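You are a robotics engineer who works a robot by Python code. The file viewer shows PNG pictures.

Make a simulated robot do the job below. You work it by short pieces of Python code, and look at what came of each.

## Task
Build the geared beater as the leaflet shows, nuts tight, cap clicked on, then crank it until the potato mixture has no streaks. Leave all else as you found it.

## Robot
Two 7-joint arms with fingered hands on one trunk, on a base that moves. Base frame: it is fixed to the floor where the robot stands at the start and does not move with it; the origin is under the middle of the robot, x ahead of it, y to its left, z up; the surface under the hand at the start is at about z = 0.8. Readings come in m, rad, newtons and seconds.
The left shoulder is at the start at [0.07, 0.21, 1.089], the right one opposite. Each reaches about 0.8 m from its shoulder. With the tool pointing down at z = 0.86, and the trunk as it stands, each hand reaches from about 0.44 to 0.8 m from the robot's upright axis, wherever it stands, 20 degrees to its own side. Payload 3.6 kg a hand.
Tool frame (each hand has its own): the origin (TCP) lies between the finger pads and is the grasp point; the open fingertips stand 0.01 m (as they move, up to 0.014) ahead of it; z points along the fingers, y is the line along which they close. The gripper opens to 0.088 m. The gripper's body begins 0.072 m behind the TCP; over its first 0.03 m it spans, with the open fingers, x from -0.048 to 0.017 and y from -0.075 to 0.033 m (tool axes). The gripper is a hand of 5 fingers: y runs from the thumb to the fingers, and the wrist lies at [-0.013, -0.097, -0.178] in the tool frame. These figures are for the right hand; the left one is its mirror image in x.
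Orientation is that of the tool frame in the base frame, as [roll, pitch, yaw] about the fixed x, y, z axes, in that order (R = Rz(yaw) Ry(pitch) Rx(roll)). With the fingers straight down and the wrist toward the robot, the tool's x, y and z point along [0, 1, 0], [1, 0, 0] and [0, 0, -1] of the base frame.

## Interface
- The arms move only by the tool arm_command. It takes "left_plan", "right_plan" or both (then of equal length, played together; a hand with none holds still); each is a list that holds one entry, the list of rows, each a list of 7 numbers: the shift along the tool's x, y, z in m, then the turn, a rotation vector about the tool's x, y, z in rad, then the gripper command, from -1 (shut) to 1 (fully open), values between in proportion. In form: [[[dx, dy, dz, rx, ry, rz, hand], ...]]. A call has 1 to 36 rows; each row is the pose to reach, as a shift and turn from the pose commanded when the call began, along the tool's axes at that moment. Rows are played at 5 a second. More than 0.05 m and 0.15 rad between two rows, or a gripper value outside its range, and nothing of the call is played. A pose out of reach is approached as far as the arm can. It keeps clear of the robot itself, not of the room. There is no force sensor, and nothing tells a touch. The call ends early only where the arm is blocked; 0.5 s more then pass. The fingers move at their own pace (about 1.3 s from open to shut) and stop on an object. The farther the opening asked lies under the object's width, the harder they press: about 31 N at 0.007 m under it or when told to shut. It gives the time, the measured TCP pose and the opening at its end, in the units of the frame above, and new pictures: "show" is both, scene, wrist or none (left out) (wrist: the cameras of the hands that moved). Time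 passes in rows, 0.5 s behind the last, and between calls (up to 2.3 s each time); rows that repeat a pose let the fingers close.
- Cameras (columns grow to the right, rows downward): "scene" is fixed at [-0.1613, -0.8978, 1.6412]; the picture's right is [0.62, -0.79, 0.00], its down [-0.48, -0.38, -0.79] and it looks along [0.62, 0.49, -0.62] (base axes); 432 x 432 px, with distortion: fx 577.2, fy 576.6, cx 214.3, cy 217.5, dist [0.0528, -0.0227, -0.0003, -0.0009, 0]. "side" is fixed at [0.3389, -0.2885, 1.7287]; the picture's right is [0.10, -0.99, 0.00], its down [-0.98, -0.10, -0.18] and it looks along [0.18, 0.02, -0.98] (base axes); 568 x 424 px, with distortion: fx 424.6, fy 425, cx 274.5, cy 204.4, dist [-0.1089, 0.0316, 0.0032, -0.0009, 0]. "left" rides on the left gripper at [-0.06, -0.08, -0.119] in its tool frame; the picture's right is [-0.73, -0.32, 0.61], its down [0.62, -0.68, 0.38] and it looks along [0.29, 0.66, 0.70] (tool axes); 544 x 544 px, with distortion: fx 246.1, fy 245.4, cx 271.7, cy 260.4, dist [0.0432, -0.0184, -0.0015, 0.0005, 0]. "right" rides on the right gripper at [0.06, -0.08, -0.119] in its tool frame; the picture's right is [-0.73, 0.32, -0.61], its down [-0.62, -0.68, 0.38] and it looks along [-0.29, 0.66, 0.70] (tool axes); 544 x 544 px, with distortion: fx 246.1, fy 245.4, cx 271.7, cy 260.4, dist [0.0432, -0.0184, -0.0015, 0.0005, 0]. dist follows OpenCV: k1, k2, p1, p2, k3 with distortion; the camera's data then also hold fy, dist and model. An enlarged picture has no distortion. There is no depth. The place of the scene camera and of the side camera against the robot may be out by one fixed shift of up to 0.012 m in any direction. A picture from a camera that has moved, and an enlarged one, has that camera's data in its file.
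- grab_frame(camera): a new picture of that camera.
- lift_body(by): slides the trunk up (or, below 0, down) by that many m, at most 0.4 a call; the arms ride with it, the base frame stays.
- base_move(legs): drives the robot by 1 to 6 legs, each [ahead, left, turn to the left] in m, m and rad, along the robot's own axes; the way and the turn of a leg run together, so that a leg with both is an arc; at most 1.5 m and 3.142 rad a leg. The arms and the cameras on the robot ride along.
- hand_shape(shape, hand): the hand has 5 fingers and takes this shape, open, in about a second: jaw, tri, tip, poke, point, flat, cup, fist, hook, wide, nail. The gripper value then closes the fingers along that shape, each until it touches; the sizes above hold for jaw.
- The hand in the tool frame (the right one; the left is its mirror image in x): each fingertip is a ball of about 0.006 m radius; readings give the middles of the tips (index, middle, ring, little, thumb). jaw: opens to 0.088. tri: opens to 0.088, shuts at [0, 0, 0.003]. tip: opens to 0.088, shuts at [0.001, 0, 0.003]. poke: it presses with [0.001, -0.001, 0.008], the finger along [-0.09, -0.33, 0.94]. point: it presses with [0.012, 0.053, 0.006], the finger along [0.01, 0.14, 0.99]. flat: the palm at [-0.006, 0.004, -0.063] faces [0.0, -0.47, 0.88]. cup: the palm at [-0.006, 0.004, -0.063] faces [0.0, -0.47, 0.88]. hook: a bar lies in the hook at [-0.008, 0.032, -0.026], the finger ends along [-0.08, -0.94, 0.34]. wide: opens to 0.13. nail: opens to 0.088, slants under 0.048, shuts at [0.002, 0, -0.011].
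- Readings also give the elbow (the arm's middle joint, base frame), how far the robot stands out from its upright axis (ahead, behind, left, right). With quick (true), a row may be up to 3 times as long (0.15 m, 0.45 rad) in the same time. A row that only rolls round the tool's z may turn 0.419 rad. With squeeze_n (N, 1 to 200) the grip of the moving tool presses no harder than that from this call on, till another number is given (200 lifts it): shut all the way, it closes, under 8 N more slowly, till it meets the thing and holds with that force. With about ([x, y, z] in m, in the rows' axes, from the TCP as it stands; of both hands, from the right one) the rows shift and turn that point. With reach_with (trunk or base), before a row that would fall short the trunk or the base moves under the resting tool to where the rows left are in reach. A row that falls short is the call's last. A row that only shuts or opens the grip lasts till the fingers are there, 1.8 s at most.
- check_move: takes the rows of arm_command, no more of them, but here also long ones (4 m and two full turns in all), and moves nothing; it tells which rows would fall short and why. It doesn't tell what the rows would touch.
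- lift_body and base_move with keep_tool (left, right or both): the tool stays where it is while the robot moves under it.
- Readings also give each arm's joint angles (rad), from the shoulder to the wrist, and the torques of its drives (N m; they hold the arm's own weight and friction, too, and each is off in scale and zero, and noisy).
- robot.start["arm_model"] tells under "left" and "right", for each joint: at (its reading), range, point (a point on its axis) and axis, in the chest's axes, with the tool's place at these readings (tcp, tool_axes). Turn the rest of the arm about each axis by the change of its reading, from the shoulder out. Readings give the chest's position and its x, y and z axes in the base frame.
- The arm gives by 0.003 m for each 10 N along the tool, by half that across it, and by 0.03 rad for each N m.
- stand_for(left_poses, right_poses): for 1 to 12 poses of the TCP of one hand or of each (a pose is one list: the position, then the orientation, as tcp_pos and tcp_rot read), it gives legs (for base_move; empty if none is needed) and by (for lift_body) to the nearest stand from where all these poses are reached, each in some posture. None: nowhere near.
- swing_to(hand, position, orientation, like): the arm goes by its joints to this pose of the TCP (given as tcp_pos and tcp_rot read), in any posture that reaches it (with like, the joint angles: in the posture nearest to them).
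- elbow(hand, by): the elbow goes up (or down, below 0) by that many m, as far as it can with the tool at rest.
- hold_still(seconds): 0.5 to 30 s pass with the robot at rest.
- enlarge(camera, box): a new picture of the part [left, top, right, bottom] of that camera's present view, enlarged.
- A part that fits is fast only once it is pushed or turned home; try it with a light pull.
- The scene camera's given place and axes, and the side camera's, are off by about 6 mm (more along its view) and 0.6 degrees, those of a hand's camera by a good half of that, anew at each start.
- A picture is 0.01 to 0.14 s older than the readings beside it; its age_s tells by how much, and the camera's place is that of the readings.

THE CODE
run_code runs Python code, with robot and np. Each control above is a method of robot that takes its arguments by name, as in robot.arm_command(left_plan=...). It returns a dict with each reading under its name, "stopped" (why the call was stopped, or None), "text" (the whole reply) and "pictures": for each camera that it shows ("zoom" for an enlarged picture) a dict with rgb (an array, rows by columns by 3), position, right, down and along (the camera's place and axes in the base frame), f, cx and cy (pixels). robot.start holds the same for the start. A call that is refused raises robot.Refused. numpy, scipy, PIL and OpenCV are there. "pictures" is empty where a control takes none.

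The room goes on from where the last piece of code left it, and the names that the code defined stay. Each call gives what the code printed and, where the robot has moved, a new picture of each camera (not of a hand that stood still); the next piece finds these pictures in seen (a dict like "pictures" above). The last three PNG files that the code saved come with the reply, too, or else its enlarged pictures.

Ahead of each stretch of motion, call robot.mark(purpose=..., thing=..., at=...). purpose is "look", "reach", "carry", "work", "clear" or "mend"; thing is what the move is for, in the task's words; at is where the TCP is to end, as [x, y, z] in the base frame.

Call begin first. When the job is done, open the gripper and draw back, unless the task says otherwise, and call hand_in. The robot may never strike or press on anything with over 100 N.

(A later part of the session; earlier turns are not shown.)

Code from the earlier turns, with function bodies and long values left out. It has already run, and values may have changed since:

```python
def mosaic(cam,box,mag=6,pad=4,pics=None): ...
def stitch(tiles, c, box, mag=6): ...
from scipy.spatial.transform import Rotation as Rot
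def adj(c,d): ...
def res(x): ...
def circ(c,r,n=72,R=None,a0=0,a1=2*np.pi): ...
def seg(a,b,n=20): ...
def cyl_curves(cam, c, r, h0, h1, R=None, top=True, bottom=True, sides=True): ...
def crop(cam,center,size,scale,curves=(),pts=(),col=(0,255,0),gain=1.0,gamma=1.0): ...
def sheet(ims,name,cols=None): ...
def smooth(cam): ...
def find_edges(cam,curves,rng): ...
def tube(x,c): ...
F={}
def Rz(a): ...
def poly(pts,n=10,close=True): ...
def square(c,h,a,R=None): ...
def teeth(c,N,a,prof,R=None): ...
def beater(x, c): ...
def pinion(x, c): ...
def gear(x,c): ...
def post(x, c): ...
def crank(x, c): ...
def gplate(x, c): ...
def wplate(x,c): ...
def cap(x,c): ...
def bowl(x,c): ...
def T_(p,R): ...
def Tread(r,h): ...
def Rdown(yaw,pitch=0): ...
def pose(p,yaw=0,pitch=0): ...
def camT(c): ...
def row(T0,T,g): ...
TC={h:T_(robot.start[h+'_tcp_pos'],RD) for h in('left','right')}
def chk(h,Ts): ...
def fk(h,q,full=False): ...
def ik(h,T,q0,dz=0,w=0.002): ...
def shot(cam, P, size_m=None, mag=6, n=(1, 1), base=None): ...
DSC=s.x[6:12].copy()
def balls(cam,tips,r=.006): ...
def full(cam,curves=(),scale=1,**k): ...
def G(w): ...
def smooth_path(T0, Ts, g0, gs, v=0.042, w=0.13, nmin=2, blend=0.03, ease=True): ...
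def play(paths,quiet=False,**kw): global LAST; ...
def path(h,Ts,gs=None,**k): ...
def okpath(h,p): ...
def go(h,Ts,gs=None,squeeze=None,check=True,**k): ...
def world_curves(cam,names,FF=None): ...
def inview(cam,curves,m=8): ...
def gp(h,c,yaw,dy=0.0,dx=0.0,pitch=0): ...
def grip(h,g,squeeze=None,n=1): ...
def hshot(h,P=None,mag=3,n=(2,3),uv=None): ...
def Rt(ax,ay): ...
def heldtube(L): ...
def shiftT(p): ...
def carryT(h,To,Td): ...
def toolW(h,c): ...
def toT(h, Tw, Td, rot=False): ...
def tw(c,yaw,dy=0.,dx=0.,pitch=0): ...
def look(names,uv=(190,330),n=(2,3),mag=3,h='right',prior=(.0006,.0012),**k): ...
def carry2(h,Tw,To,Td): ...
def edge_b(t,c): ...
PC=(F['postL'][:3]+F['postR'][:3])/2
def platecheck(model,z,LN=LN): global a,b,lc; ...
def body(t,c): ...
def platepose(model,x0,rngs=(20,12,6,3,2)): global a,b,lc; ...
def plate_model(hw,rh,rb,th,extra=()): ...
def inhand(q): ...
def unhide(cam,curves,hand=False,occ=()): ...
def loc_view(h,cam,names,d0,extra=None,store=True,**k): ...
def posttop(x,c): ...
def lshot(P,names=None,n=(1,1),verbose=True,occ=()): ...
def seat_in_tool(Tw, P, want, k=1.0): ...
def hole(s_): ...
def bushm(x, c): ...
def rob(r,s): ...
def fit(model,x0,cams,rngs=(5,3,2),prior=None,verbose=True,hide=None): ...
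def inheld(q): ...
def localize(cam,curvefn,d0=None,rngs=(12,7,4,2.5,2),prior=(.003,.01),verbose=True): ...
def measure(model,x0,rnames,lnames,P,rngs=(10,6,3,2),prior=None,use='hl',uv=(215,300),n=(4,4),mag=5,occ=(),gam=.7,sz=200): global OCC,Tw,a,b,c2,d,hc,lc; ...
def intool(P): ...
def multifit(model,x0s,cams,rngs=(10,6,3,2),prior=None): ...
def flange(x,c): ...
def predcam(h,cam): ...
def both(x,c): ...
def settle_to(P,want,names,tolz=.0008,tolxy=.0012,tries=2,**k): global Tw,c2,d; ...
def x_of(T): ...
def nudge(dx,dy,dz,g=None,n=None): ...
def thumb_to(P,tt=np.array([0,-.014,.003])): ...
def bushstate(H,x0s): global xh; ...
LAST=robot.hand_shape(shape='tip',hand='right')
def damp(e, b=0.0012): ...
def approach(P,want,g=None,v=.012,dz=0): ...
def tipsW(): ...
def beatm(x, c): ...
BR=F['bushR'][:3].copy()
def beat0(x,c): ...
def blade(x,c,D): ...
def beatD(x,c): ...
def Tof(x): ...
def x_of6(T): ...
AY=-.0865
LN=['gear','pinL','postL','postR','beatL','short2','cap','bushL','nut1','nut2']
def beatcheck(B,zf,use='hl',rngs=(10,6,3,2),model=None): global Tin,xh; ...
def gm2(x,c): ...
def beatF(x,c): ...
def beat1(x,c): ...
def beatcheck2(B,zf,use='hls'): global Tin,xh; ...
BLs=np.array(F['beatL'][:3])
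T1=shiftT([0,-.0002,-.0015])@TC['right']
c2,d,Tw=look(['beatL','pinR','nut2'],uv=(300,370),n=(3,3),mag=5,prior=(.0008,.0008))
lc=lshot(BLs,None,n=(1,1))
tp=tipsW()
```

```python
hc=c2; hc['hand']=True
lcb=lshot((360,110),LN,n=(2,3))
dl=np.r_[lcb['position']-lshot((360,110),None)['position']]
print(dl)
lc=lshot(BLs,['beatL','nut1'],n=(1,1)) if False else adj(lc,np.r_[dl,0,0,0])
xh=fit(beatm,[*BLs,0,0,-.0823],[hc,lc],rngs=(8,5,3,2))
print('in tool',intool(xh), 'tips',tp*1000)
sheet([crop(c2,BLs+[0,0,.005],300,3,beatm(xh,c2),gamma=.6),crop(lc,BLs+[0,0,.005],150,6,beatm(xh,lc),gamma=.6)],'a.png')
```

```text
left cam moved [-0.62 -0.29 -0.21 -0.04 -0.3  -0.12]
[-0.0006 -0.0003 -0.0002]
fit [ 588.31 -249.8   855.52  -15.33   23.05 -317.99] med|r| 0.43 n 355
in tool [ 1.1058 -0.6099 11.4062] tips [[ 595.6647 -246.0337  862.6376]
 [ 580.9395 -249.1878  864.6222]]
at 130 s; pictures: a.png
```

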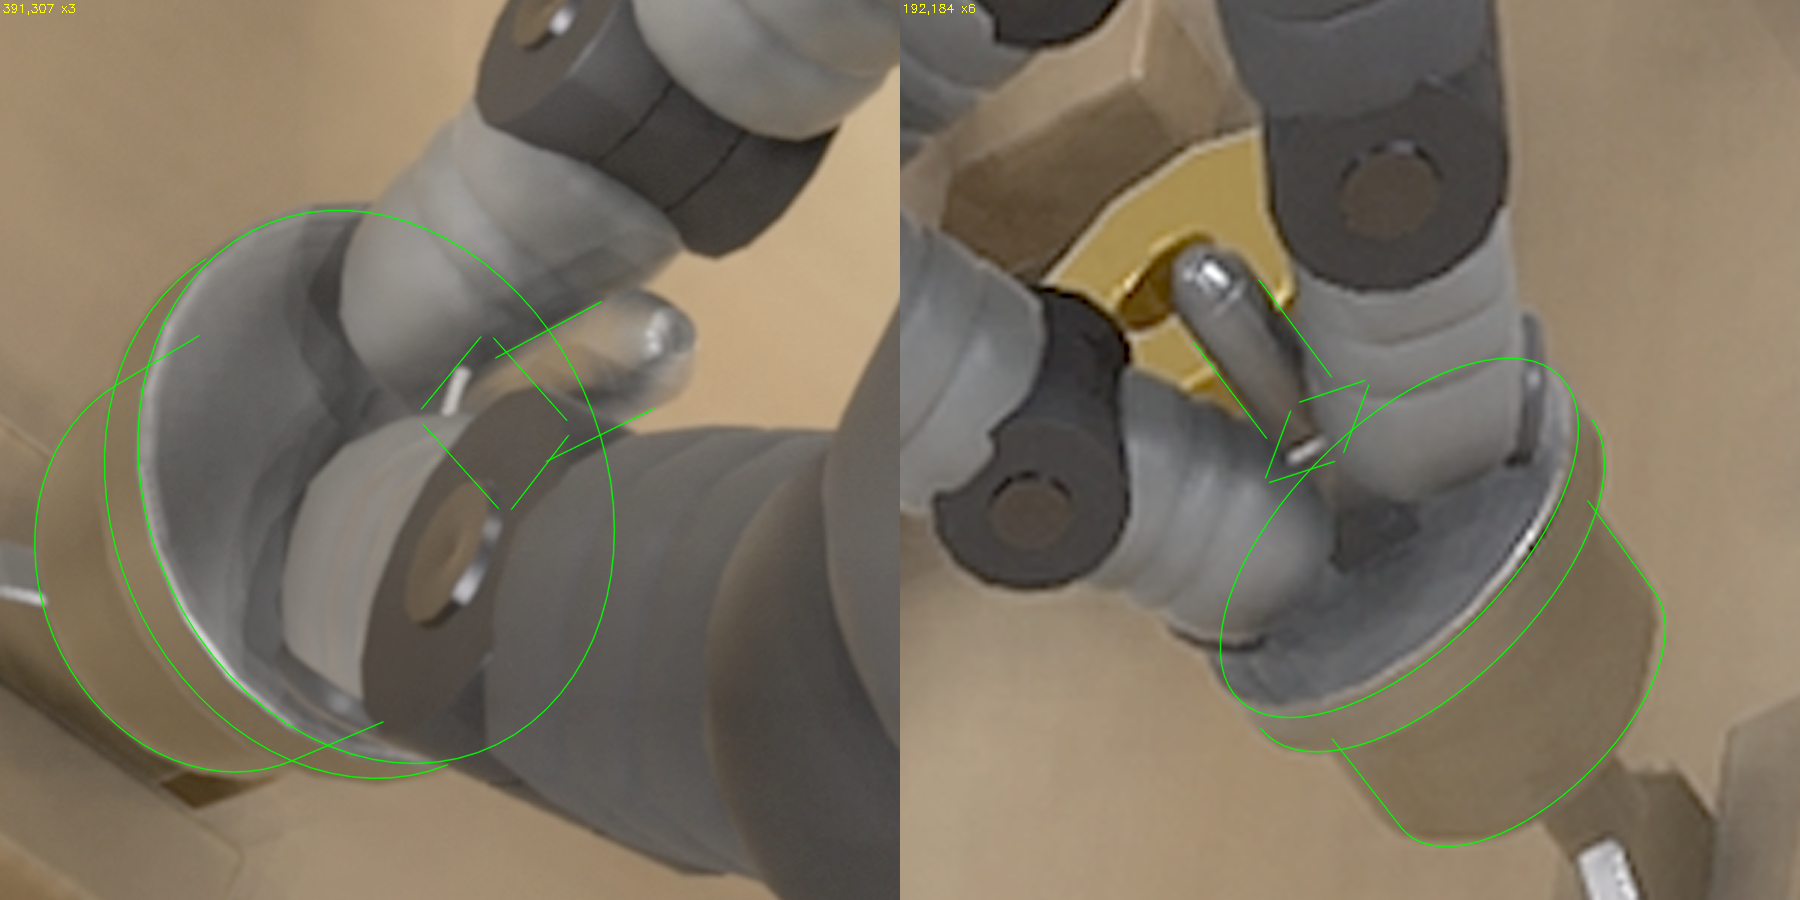

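```python
robot.mark(purpose='carry',thing='beater (left)',at=[.4425,-.2725,.905])
r=nudge(0,.0008,.007,n=3)
print(LAST['right_fingertips'][0],LAST['right_fingertips'][4])
c2,d,Tw=look(['pinR','nut2'],uv=(300,370),n=(3,3),mag=5,prior=(.0008,.0008)); hc=c2; hc['hand']=True
lc=adj(lshot(BLs,None,n=(1,1)),np.r_[dl,0,0,0])
xh=multifit(beatm,[[*(BLs+[.001,0,z]),0,0,a_] for z in(.002,.005) for a_ in(-.08,-.3,.15)],[hc,lc],rngs=(10,5,3,2))
tp=tipsW()
print('in tool',intool(xh), 'tips',tp*1000)
sheet([crop(c2,xh[:3]+[0,0,.005],300,3,beatm(xh,c2),gamma=.6),crop(lc,xh[:3]+[0,0,.0],180,5,beatm(xh,lc),gamma=.6)],'a.png')
```

```text
right t 131.5 cmd [ 586.4522 -254.8637  877.826 ] read-cmd mm [-0.3  1.5  1.1] mrad [-0. -2. -1.] w 0.0035
[0.0036, 0.0061, 0.0031] [0.0012, -0.0069, 0.0016]
loc [ 0.02  0.54 -0.37  0.48 -0.42 -0.73] med 0.49 n 274
toolW [ 588.0277 -250.455   874.0303] -cmd [ 1.58  4.41 -3.8 ] mrad [ 0.3 -2.  -1.5]
best 0.37 [ 587.8  -248.92  862.52   14.7    33.35 -431.15]
in tool [ 1.5021 -0.3762 11.5085] tips [[ 594.413  -247.3754  870.9441]
 [ 581.2551 -248.6829  872.4173]]
at 132 s; pictures: scene, right, side, a.png
```

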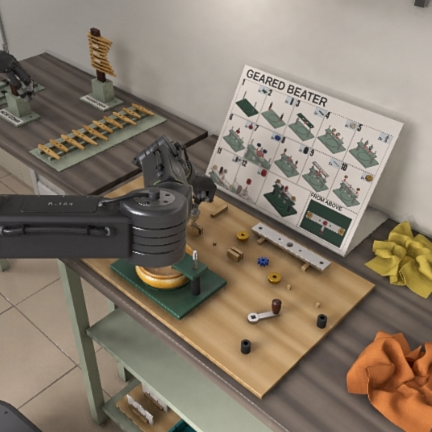

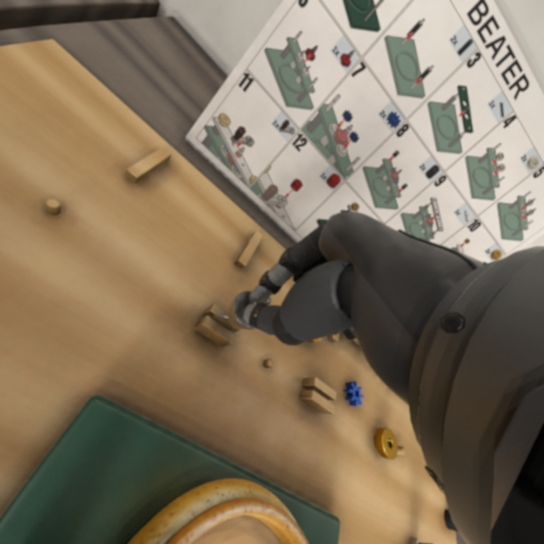

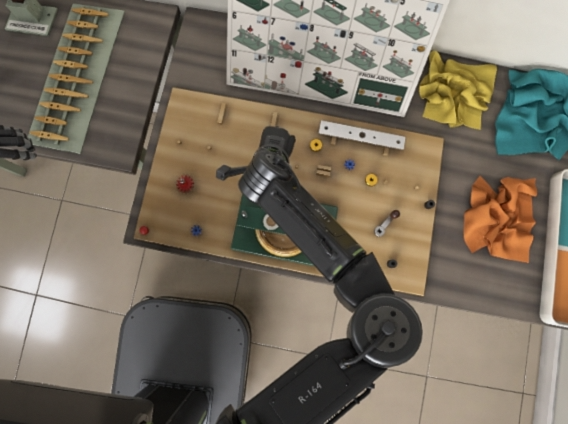

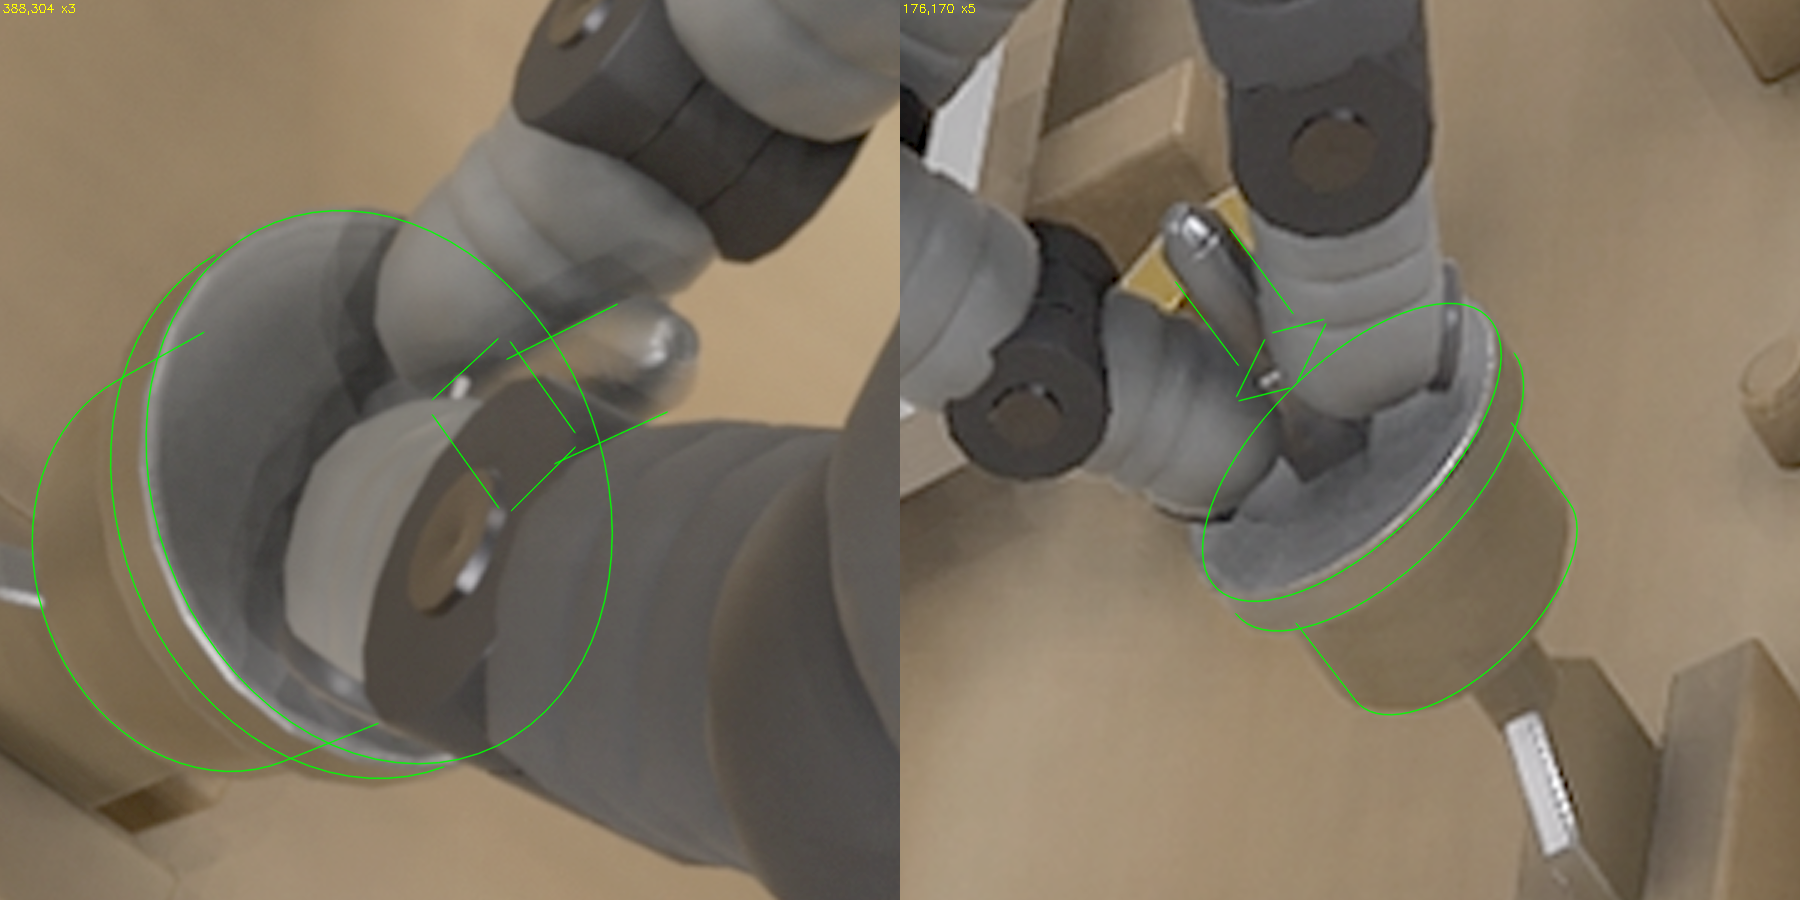

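```python
BL=np.array(F['bushL'][:3])
To=Tof(np.r_[xh[:3],.005,.02,-.0823]); Tin=np.linalg.inv(Tw)@To
Td=Tof(np.r_[BL+[0,0,.052+.007],0,0,AY-np.radians(22.5)])
Tt=carry2('right',Tw,To,Td)
print(Tt[:3,3])
T0=TC['right']
up=shiftT([0,0,.045])@T0
mid=T_(np.r_[.53,-.262,Tt[2,3]+.012],Rot.from_rotvec(Rot.from_matrix(Tt[:3,:3]@T0[:3,:3].T).as_rotvec()*.5).as_matrix()@T0[:3,:3])
r=go('right',[up,mid,shiftT([0,0,.008])@Tt,Tt],v=.032,blend=.02)
RN=['green','postL','postR','bushR','bushL','gear','pinL']; LN=['gear','pinL','postL','postR','short2','cap','bushL','nut1','nut2']
YB=AY-np.radians(22.5)
beatcheck(BL,.059,use='hls')
```

```text
[ 0.4417 -0.2743  0.9619]
right t 133.9 cmd [ 441.7465 -274.2806  961.8904] read-cmd mm [-0.5  2.   1.2] mrad [-0.  3.  0.] w 0.0023
loc [ 0.5   0.09 -0.72 -2.65  0.31 -0.93] med 0.33 n 316
toolW [ 443.3773 -270.1875  958.1156] -cmd [ 1.63  4.09 -3.77] mrad [-2.8  3.5 -0.8]
left cam moved [-0.25 -0.34 -0.28  0.04  0.1  -0.08]
fit [ 441.9  -269.26  946.44   13.57   30.58 -500.37] med|r| 0.58 n 489
flange [-1.9945 -0.7504 58.8635] body end [-2.4531 -0.5469 43.8719] tip [-3.5844 -0.0449  6.8926] yaw -23.7 in tool [ 0.2256 -1.952  11.64  ] w 0.0023
at 134 s; pictures: scene, right, side, a.png
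```

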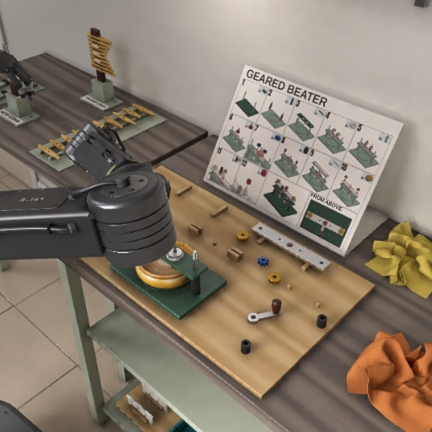

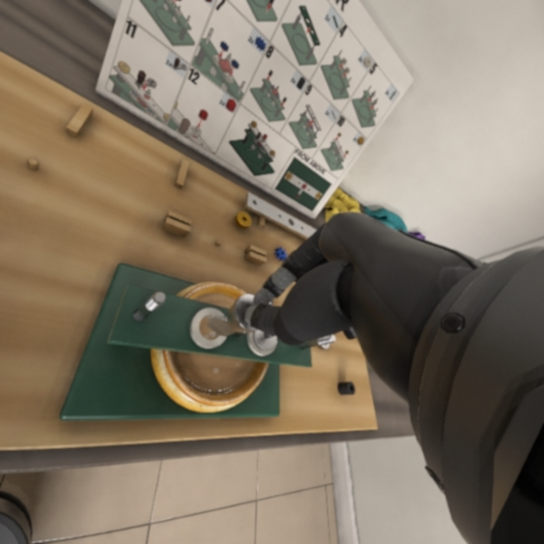

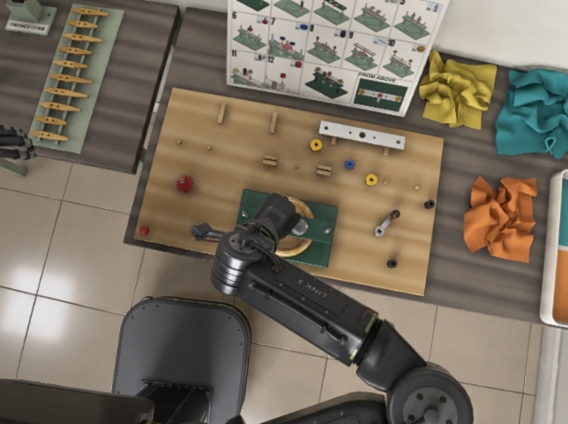

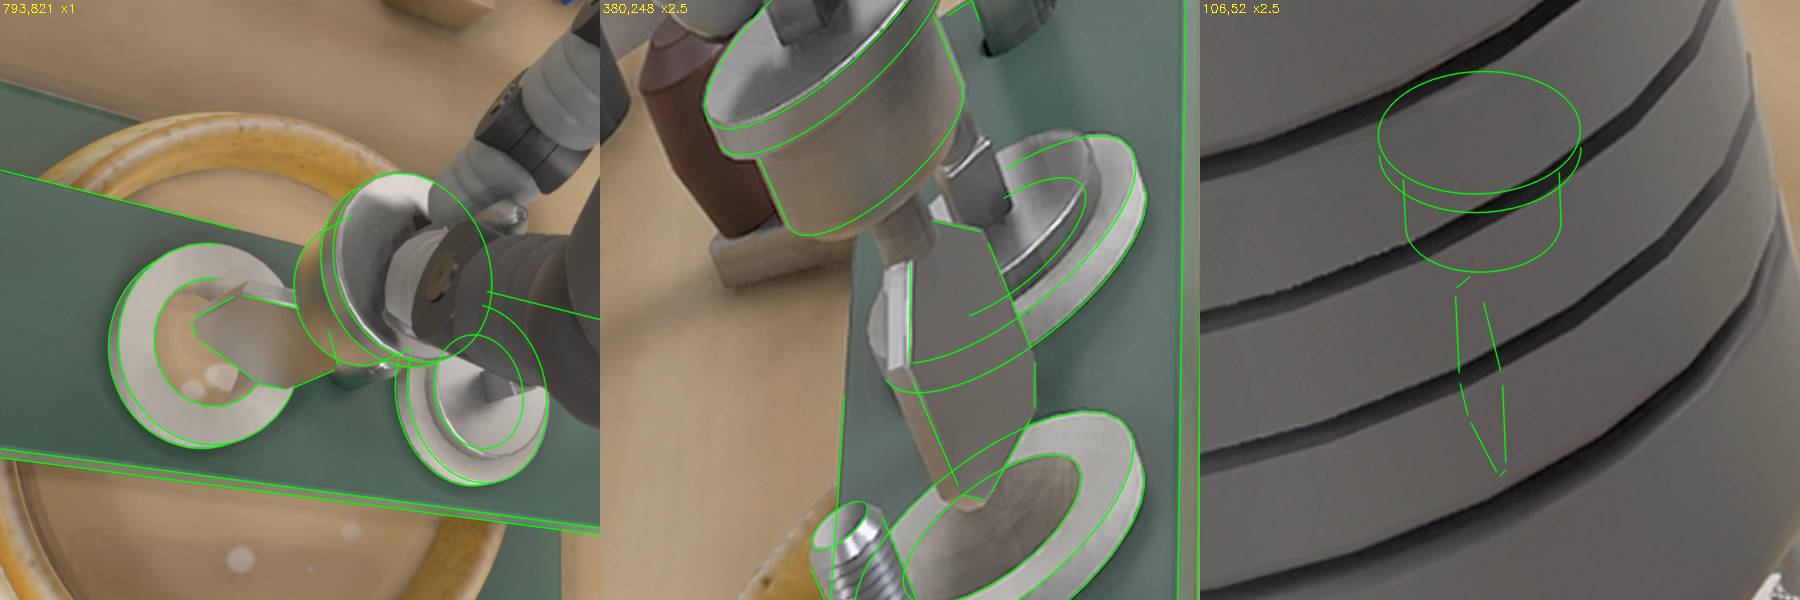

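```python
beatcheck(BL,.059,use='hl',rngs=(4,3,2))
To=Tof(xh); Td=Tof(np.r_[BL+[0,0,.052+.0005],0,0,AY-np.radians(22.5)])
Tt=carry2('right',Tw,To,Td); dlt=Tt[:3,3]-TC['right'][:3,3]; print(dlt*1000)
Tt[:2,3]=TC['right'][:2,3]+np.sign(dlt[:2])*np.maximum(abs(dlt[:2])*.6,abs(dlt[:2])-.0006)
r=go('right',[shiftT([0,0,.004])@Tt,Tt],v=.004,blend=.002)
beatcheck(BL,.0525,use='hl')
```

```text
loc [ 0.5   0.09 -0.71 -2.64  0.3  -0.96] med 0.32 n 316
toolW [ 443.3753 -270.1871  958.1186] -cmd [ 1.63  4.09 -3.77] mrad [-2.8  3.5 -0.8]
left cam moved [-0.25 -0.34 -0.29  0.04  0.1  -0.08]
fit [ 441.94 -269.32  946.36   13.91   31.23 -500.38] med|r| 0.58 n 423
flange [-1.9582 -0.8074 58.7879] body end [-2.4265 -0.5988 43.7967] tip [-3.5819 -0.0842  6.8183] yaw -23.7 in tool [ 0.1928 -1.893  11.7201] w 0.0023
[ 1.6049  0.9941 -6.2378]
right t 134.8 cmd [ 442.7514 -273.6841  955.6526] read-cmd mm [-0.5  3.5  0.4] mrad [ 1. -1.  2.] w 0.0023
loc [ 0.73 -0.51  0.16 -2.52  1.01 -2.41] med 0.37 n 311
toolW [ 444.4801 -268.7571  951.9406] -cmd [ 1.73  4.93 -3.71] mrad [-1.4  0.3 -0.3]
left cam moved [-0.57 -0.32 -0.13  0.03 -0.23  0.02]
fit [ 443.4  -268.21  940.1     5.19   10.55 -454.74] med|r| 0.57 n 425
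flange [-0.4985  0.2986 52.5242] body end [-0.6568  0.3765 37.5252] tip [-1.0473  0.5686  0.5278] yaw -21.1 in tool [ 0.0393 -1.8579 11.7557] w 0.0023
at 135 s; pictures: scene, right, side, a.png
```

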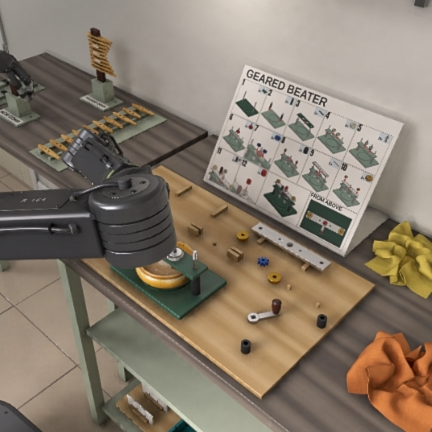

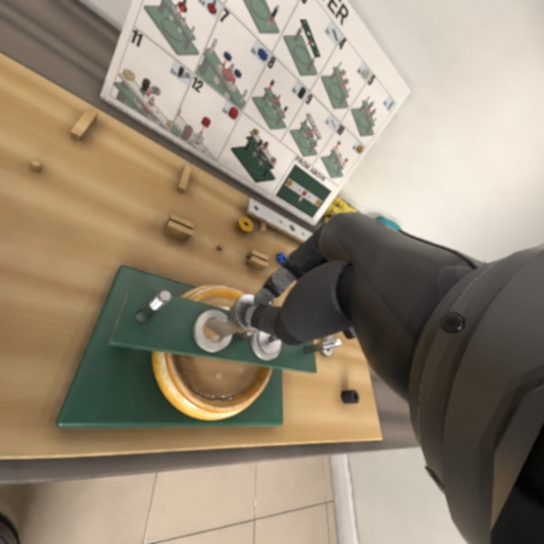

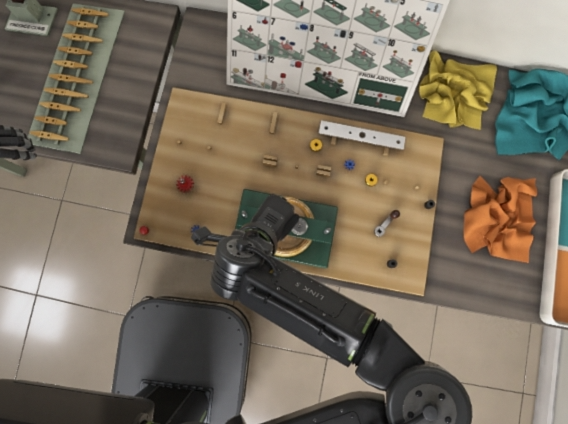

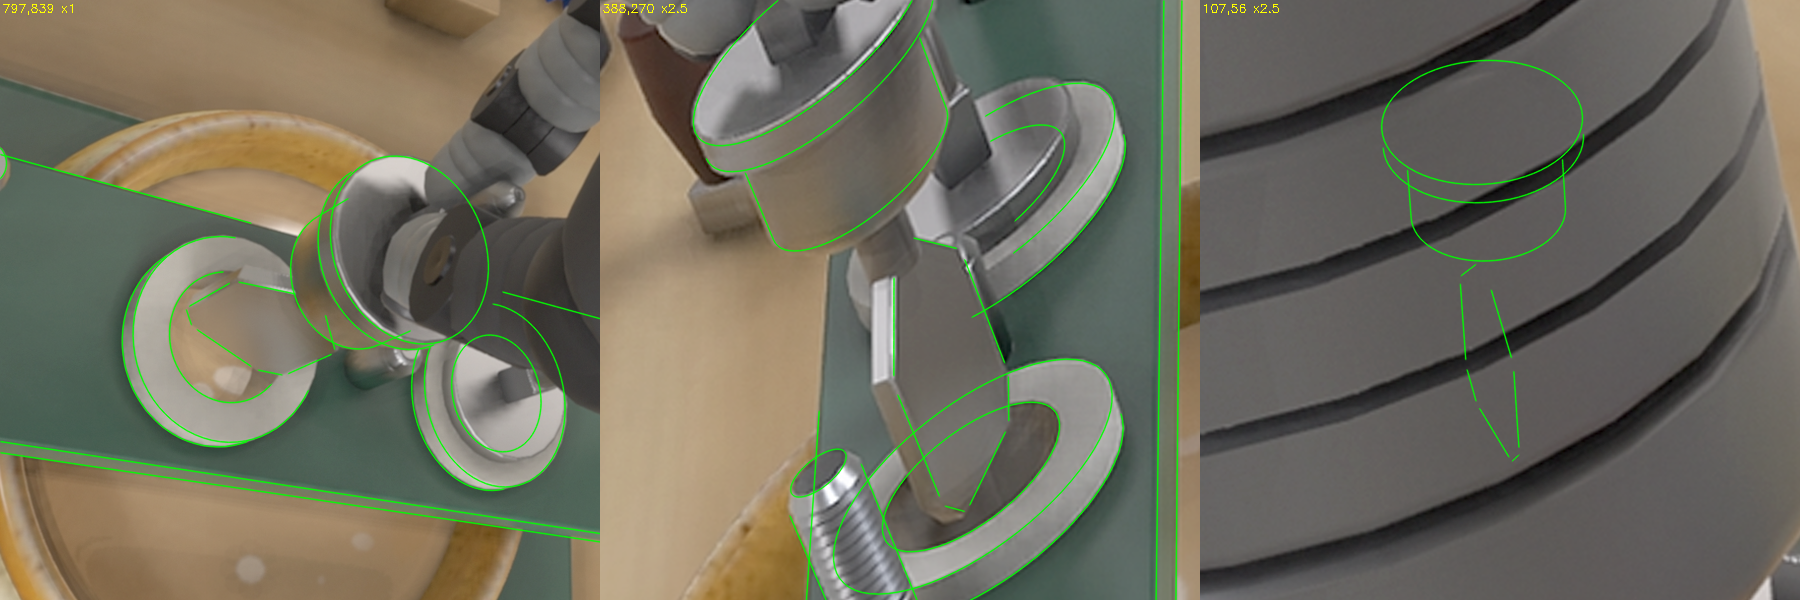

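```python
r=nudge(.0005,-.0001,-.012,n=6)
beatcheck(BL,.0405,use='hl',model=None)
e=xh[:3]-BL
if abs(e[2]-.0405)<.003 and abs(intool(xh)[2]-11.8)<1.0:
    r=nudge(-e[0]*.4,-e[1]*.4,-(e[2]-.019),n=8)
    beatcheck2(BL,.019,use='hl')
```

```text
right t 136.4 cmd [ 443.2514 -273.7841  943.6526] read-cmd mm [-0.9  2.6  2.8] mrad [ 2. -0.  1.] w 0.0023
loc [ 1.47 -0.15 -1.18 -1.37 -0.43 -2.31] med 0.32 n 314
toolW [ 445.5063 -269.2435  940.9745] -cmd [ 2.25  4.54 -2.68] mrad [ 1.1 -0.7 -1.2]
left cam moved [-0.55 -0.37 -0.2  -0.   -0.23  0.01]
fit [ 444.57 -269.09  928.7    18.22    9.43 -450.56] med|r| 0.63 n 400
flange [ 0.675  -0.5758 41.1194] body end [ 0.5336 -0.3025 26.1225] tip [  0.1848   0.3716 -10.8697] yaw -20.9 in tool [-0.2758 -1.5757 12.2109] w 0.0023
right t 138.2 cmd [ 442.9814 -273.5538  921.5332] read-cmd mm [-1.2  1.4  1.6] mrad [ 2. -0.  1.] w 0.0027
loc [ 1.49  0.64 -0.44 -2.61  0.76 -1.92] med 0.38 n 265
toolW [ 444.8184 -269.5834  918.3643] -cmd [ 1.84  3.97 -3.17] mrad [-0.2  0.5 -0.9]
left cam moved [-0.55 -0.36 -0.15  0.05 -0.14 -0.02]
fit [ 443.66 -269.25  906.46   23.44    7.25] med|r| 0.61 n 275
flange [-0.2311 -0.7398 18.8868] body end [-0.3399 -0.3883  3.8913] in tool [-0.1949 -1.8222 11.8202] w 0.0027
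at 138 s; pictures: scene, right, side, a.png
```

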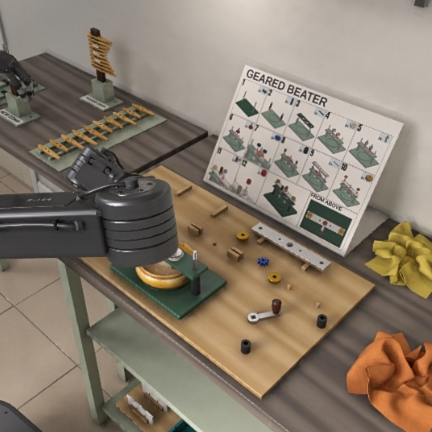

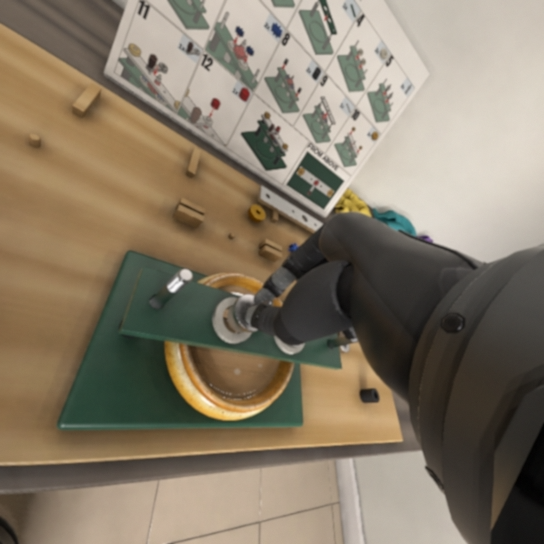

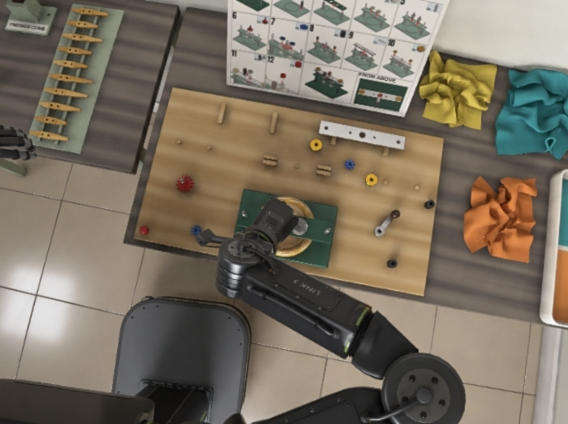

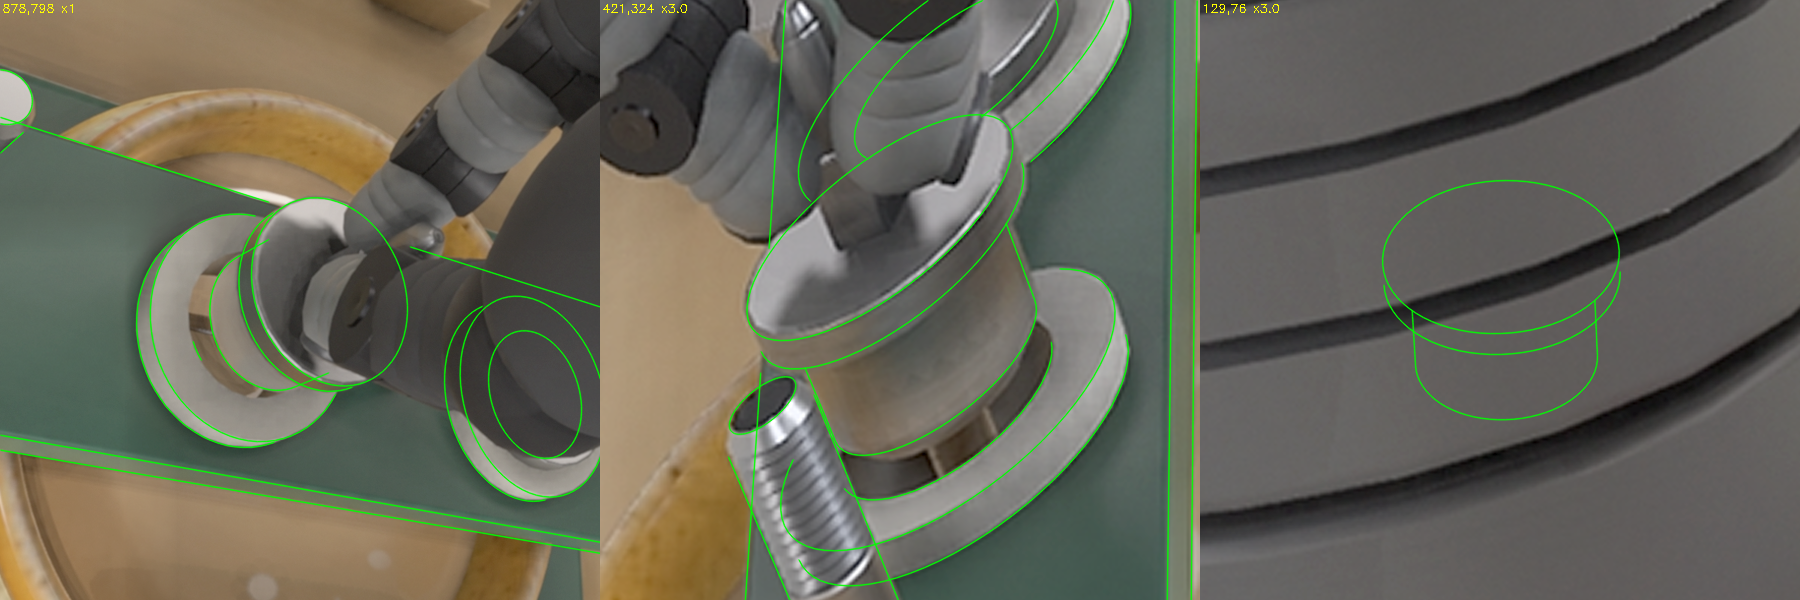

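```python
r=nudge(.0002,.0004,-.0155,n=9)
beatcheck2(BL,.004,use='hl')
```

```text
right t 140.2 cmd [ 443.1814 -273.1538  906.0332] read-cmd mm [-1.4  2.   2.5] mrad [ 2. -0.  1.] w 0.0043
loc [ 1.39 -0.23 -1.31 -3.04 -0.1  -0.5 ] med 0.32 n 232
toolW [ 444.9591 -269.4323  902.9814] -cmd [ 1.78  3.72 -3.05] mrad [-0.6 -0.3  0.6]
left cam moved [-0.58 -0.31 -0.15 -0.03 -0.22  0.04]
fit [ 443.8  -270.14  890.47   23.48   -5.98] med|r| 0.43 n 221
flange [-0.0951 -1.6282  2.89  ] body end [ -0.0053  -1.276  -12.1056] in tool [-1.127  -1.4138 12.458 ] w 0.0043
at 140 s; pictures: scene, right, side, a.png
```

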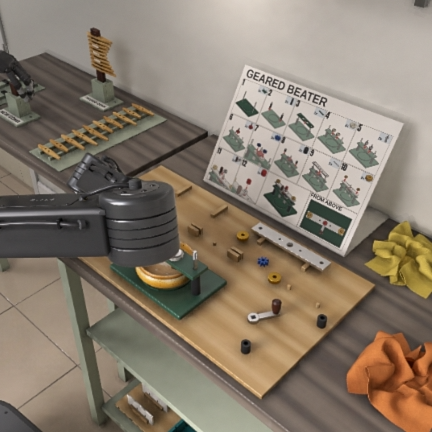

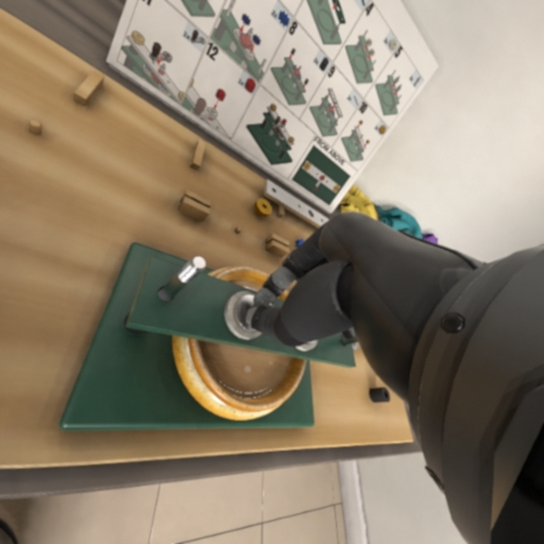

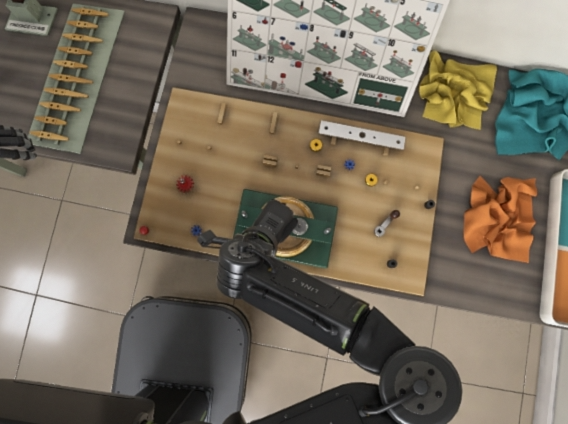

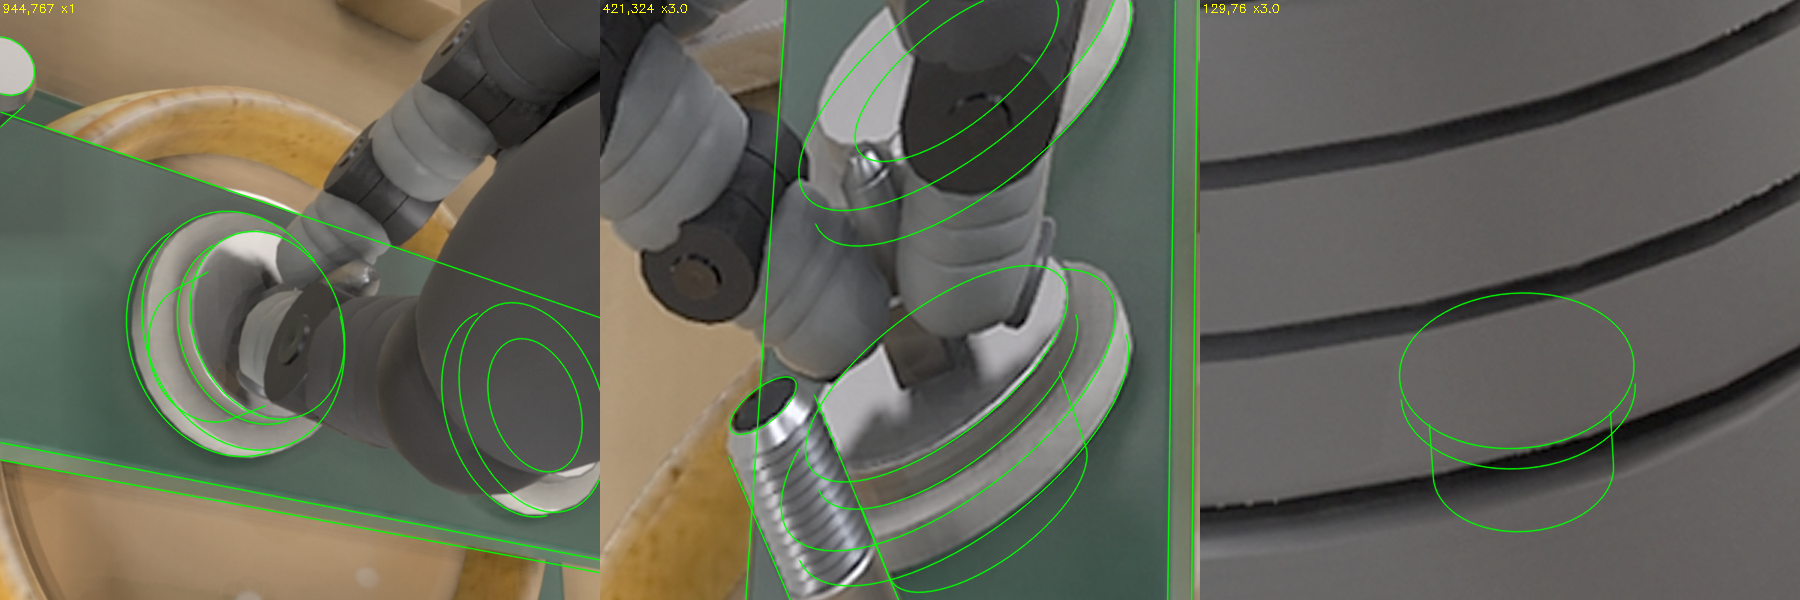

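```python
T0=TC['right'].copy()
robot.mark(purpose='clear',thing='beater (left)',at=list(T0[:3,3]+[0,0,.04]))
GE=np.array([*F['gear'][:2],.8236])
Th=gp('right',GE+[0,0,.026],13,dy=-.001,dx=.001)
p=[(T0,G(.02))]
r=play({'right':p})
robot.mark(purpose='reach',thing='red gear',at=list(Th[:3,3]))
up=shiftT([0,0,.05])@T0
mid=pose([.495,-.14,.95],0)
r=go('right',[up,mid,shiftT([0,0,.035])@Th,Th],[G(.022),G(.03),G(.032),G(.032)],blend=.025)
```

```text
right t 141.8 cmd [ 443.1814 -273.1538  906.0332] read-cmd mm [-1.5  2.1  2.4] mrad [ 2. -0.  1.] w 0.0218
right t 144.4 cmd [514.264  -74.4935 852.1   ] read-cmd mm [1.2 2.6 4. ] mrad [-4.  4.  0.] w 0.0324
at 144 s; pictures: scene, right, side
```

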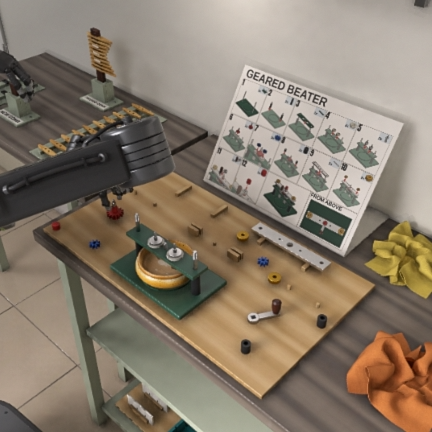

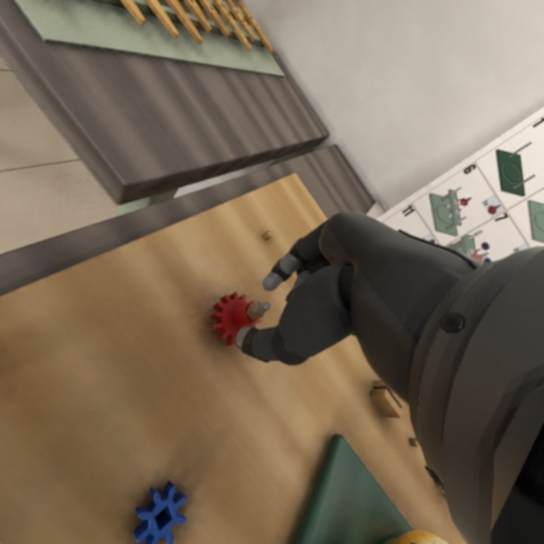

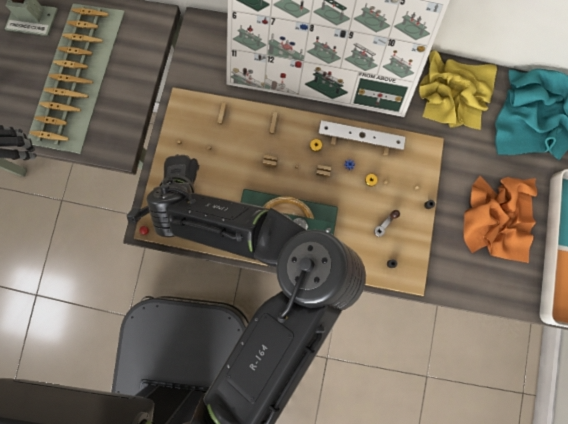

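```python
lc=lshot((360,110),['pinL','postL','postR','short2','cap','nut1','nut2','green'],n=(2,3))
a=adj(shot('scene',PC,n=(1,1)),DSC)
def beatS(x,c): # seated: flange top centre, yaw
    o=x[:3]
    out=cyl_curves(c,o,.0129,-.003,0,sides=False)+square(o+[0,0,.009],.003,x[3])+cyl_curves(c,o,.0025,.011,.019,top=False,bottom=False)
    R=Rz(x[3]); dv=R.T@(c['position']-o)
    for sx in(1,-1):
        for sy in(1,-1):
            if sx*dv[0]>0 or sy*dv[1]>0: out.append(seg(o+R@[sx*.003,sy*.003,.001],o+R@[sx*.003,sy*.003,.008]))
    for n_ in([1,0],[0,1],[-1,0],[0,-1]):
        if dv[:2]@n_>0.02:
            n3=np.array([*n_,0.]);t3=np.array([-n_[1],n_[0],0.]); out.append(seg(o+R@(.003*n3+.0027*t3),o+R@(.003*n3-.0027*t3)))
    return out
xs={}
for nm,B,y in(('beatR',BR,22),('beatL',BL,-21)):
    xs[nm]=multifit(beatS,[[*(B+[0,0,.003]),AY+np.radians(y+k)] for k in(-8,0,8)],[lc,a],rngs=(4,3,2))
    print(nm,(xs[nm][:3]-B)*1000,np.degrees(xs[nm][3]-AY))
def cpin(x,c): return cyl_curves(c,[x[0],x[1],0],.004,.8834,x[2]-.002,top=False)+[circ(x[:3],x[3])]
xp=fit(cpin,[.4417,-.2959,.8984,.002],[lc,a],rngs=(4,3,2))
cur=lambda c:beatS(xs['beatR'],c)+beatS(xs['beatL'],c)+cpin(xp,c)
sheet([crop(lc,PC*[1,1,0]+[0,0,.895],(250,330),3,cur(lc),gamma=.7),crop(a,PC*[1,1,0]+[0,0,.895],(330,330),3,cur(a),gamma=.7)],'b.png')
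OCC=[]
c2,d,Tw=look(['gear','pinL'],uv=(215,400),n=(2,3),mag=4,prior=(.0008,.0008))
print('in tool',intool(GE)); tp=tipsW()
lg=lshot(GE,None)
sheet([crop(c2,GE+[0,0,.01],400,2,world_curves(c2,['gear'])+balls(c2,tp),gamma=.7),crop(lg,GE+[0,0,.01],400,2,world_curves(lg,['gear'])+balls(lg,tp),gamma=.7)],'a.png')
```

```text
left cam moved [-0.65  0.95 -0.12 -0.53  0.67  0.7 ]
best 0.31 [ 439.6  -323.66  891.62  487.26]
beatR [ 0.0882 -0.3519  3.9171] 32.87405312489868
best 0.34 [ 443.27 -269.37  891.2  -510.18]
beatL [-0.6208 -0.8572  3.6233] -24.275044291525845
fit [ 442.46 -295.86  898.2     1.83] med|r| 0.3 n 233
loc [-0.79  1.25 -0.83  0.62 -0.72 -1.36] med 0.43 n 359
toolW [516.5462 -68.297  850.8138] -cmd [ 2.28  6.2  -1.29] mrad [-3.3  3.1 -1.1]
in tool [-0.4096 -2.0411 27.2228]
at 144 s; pictures: b.png, a.png
```

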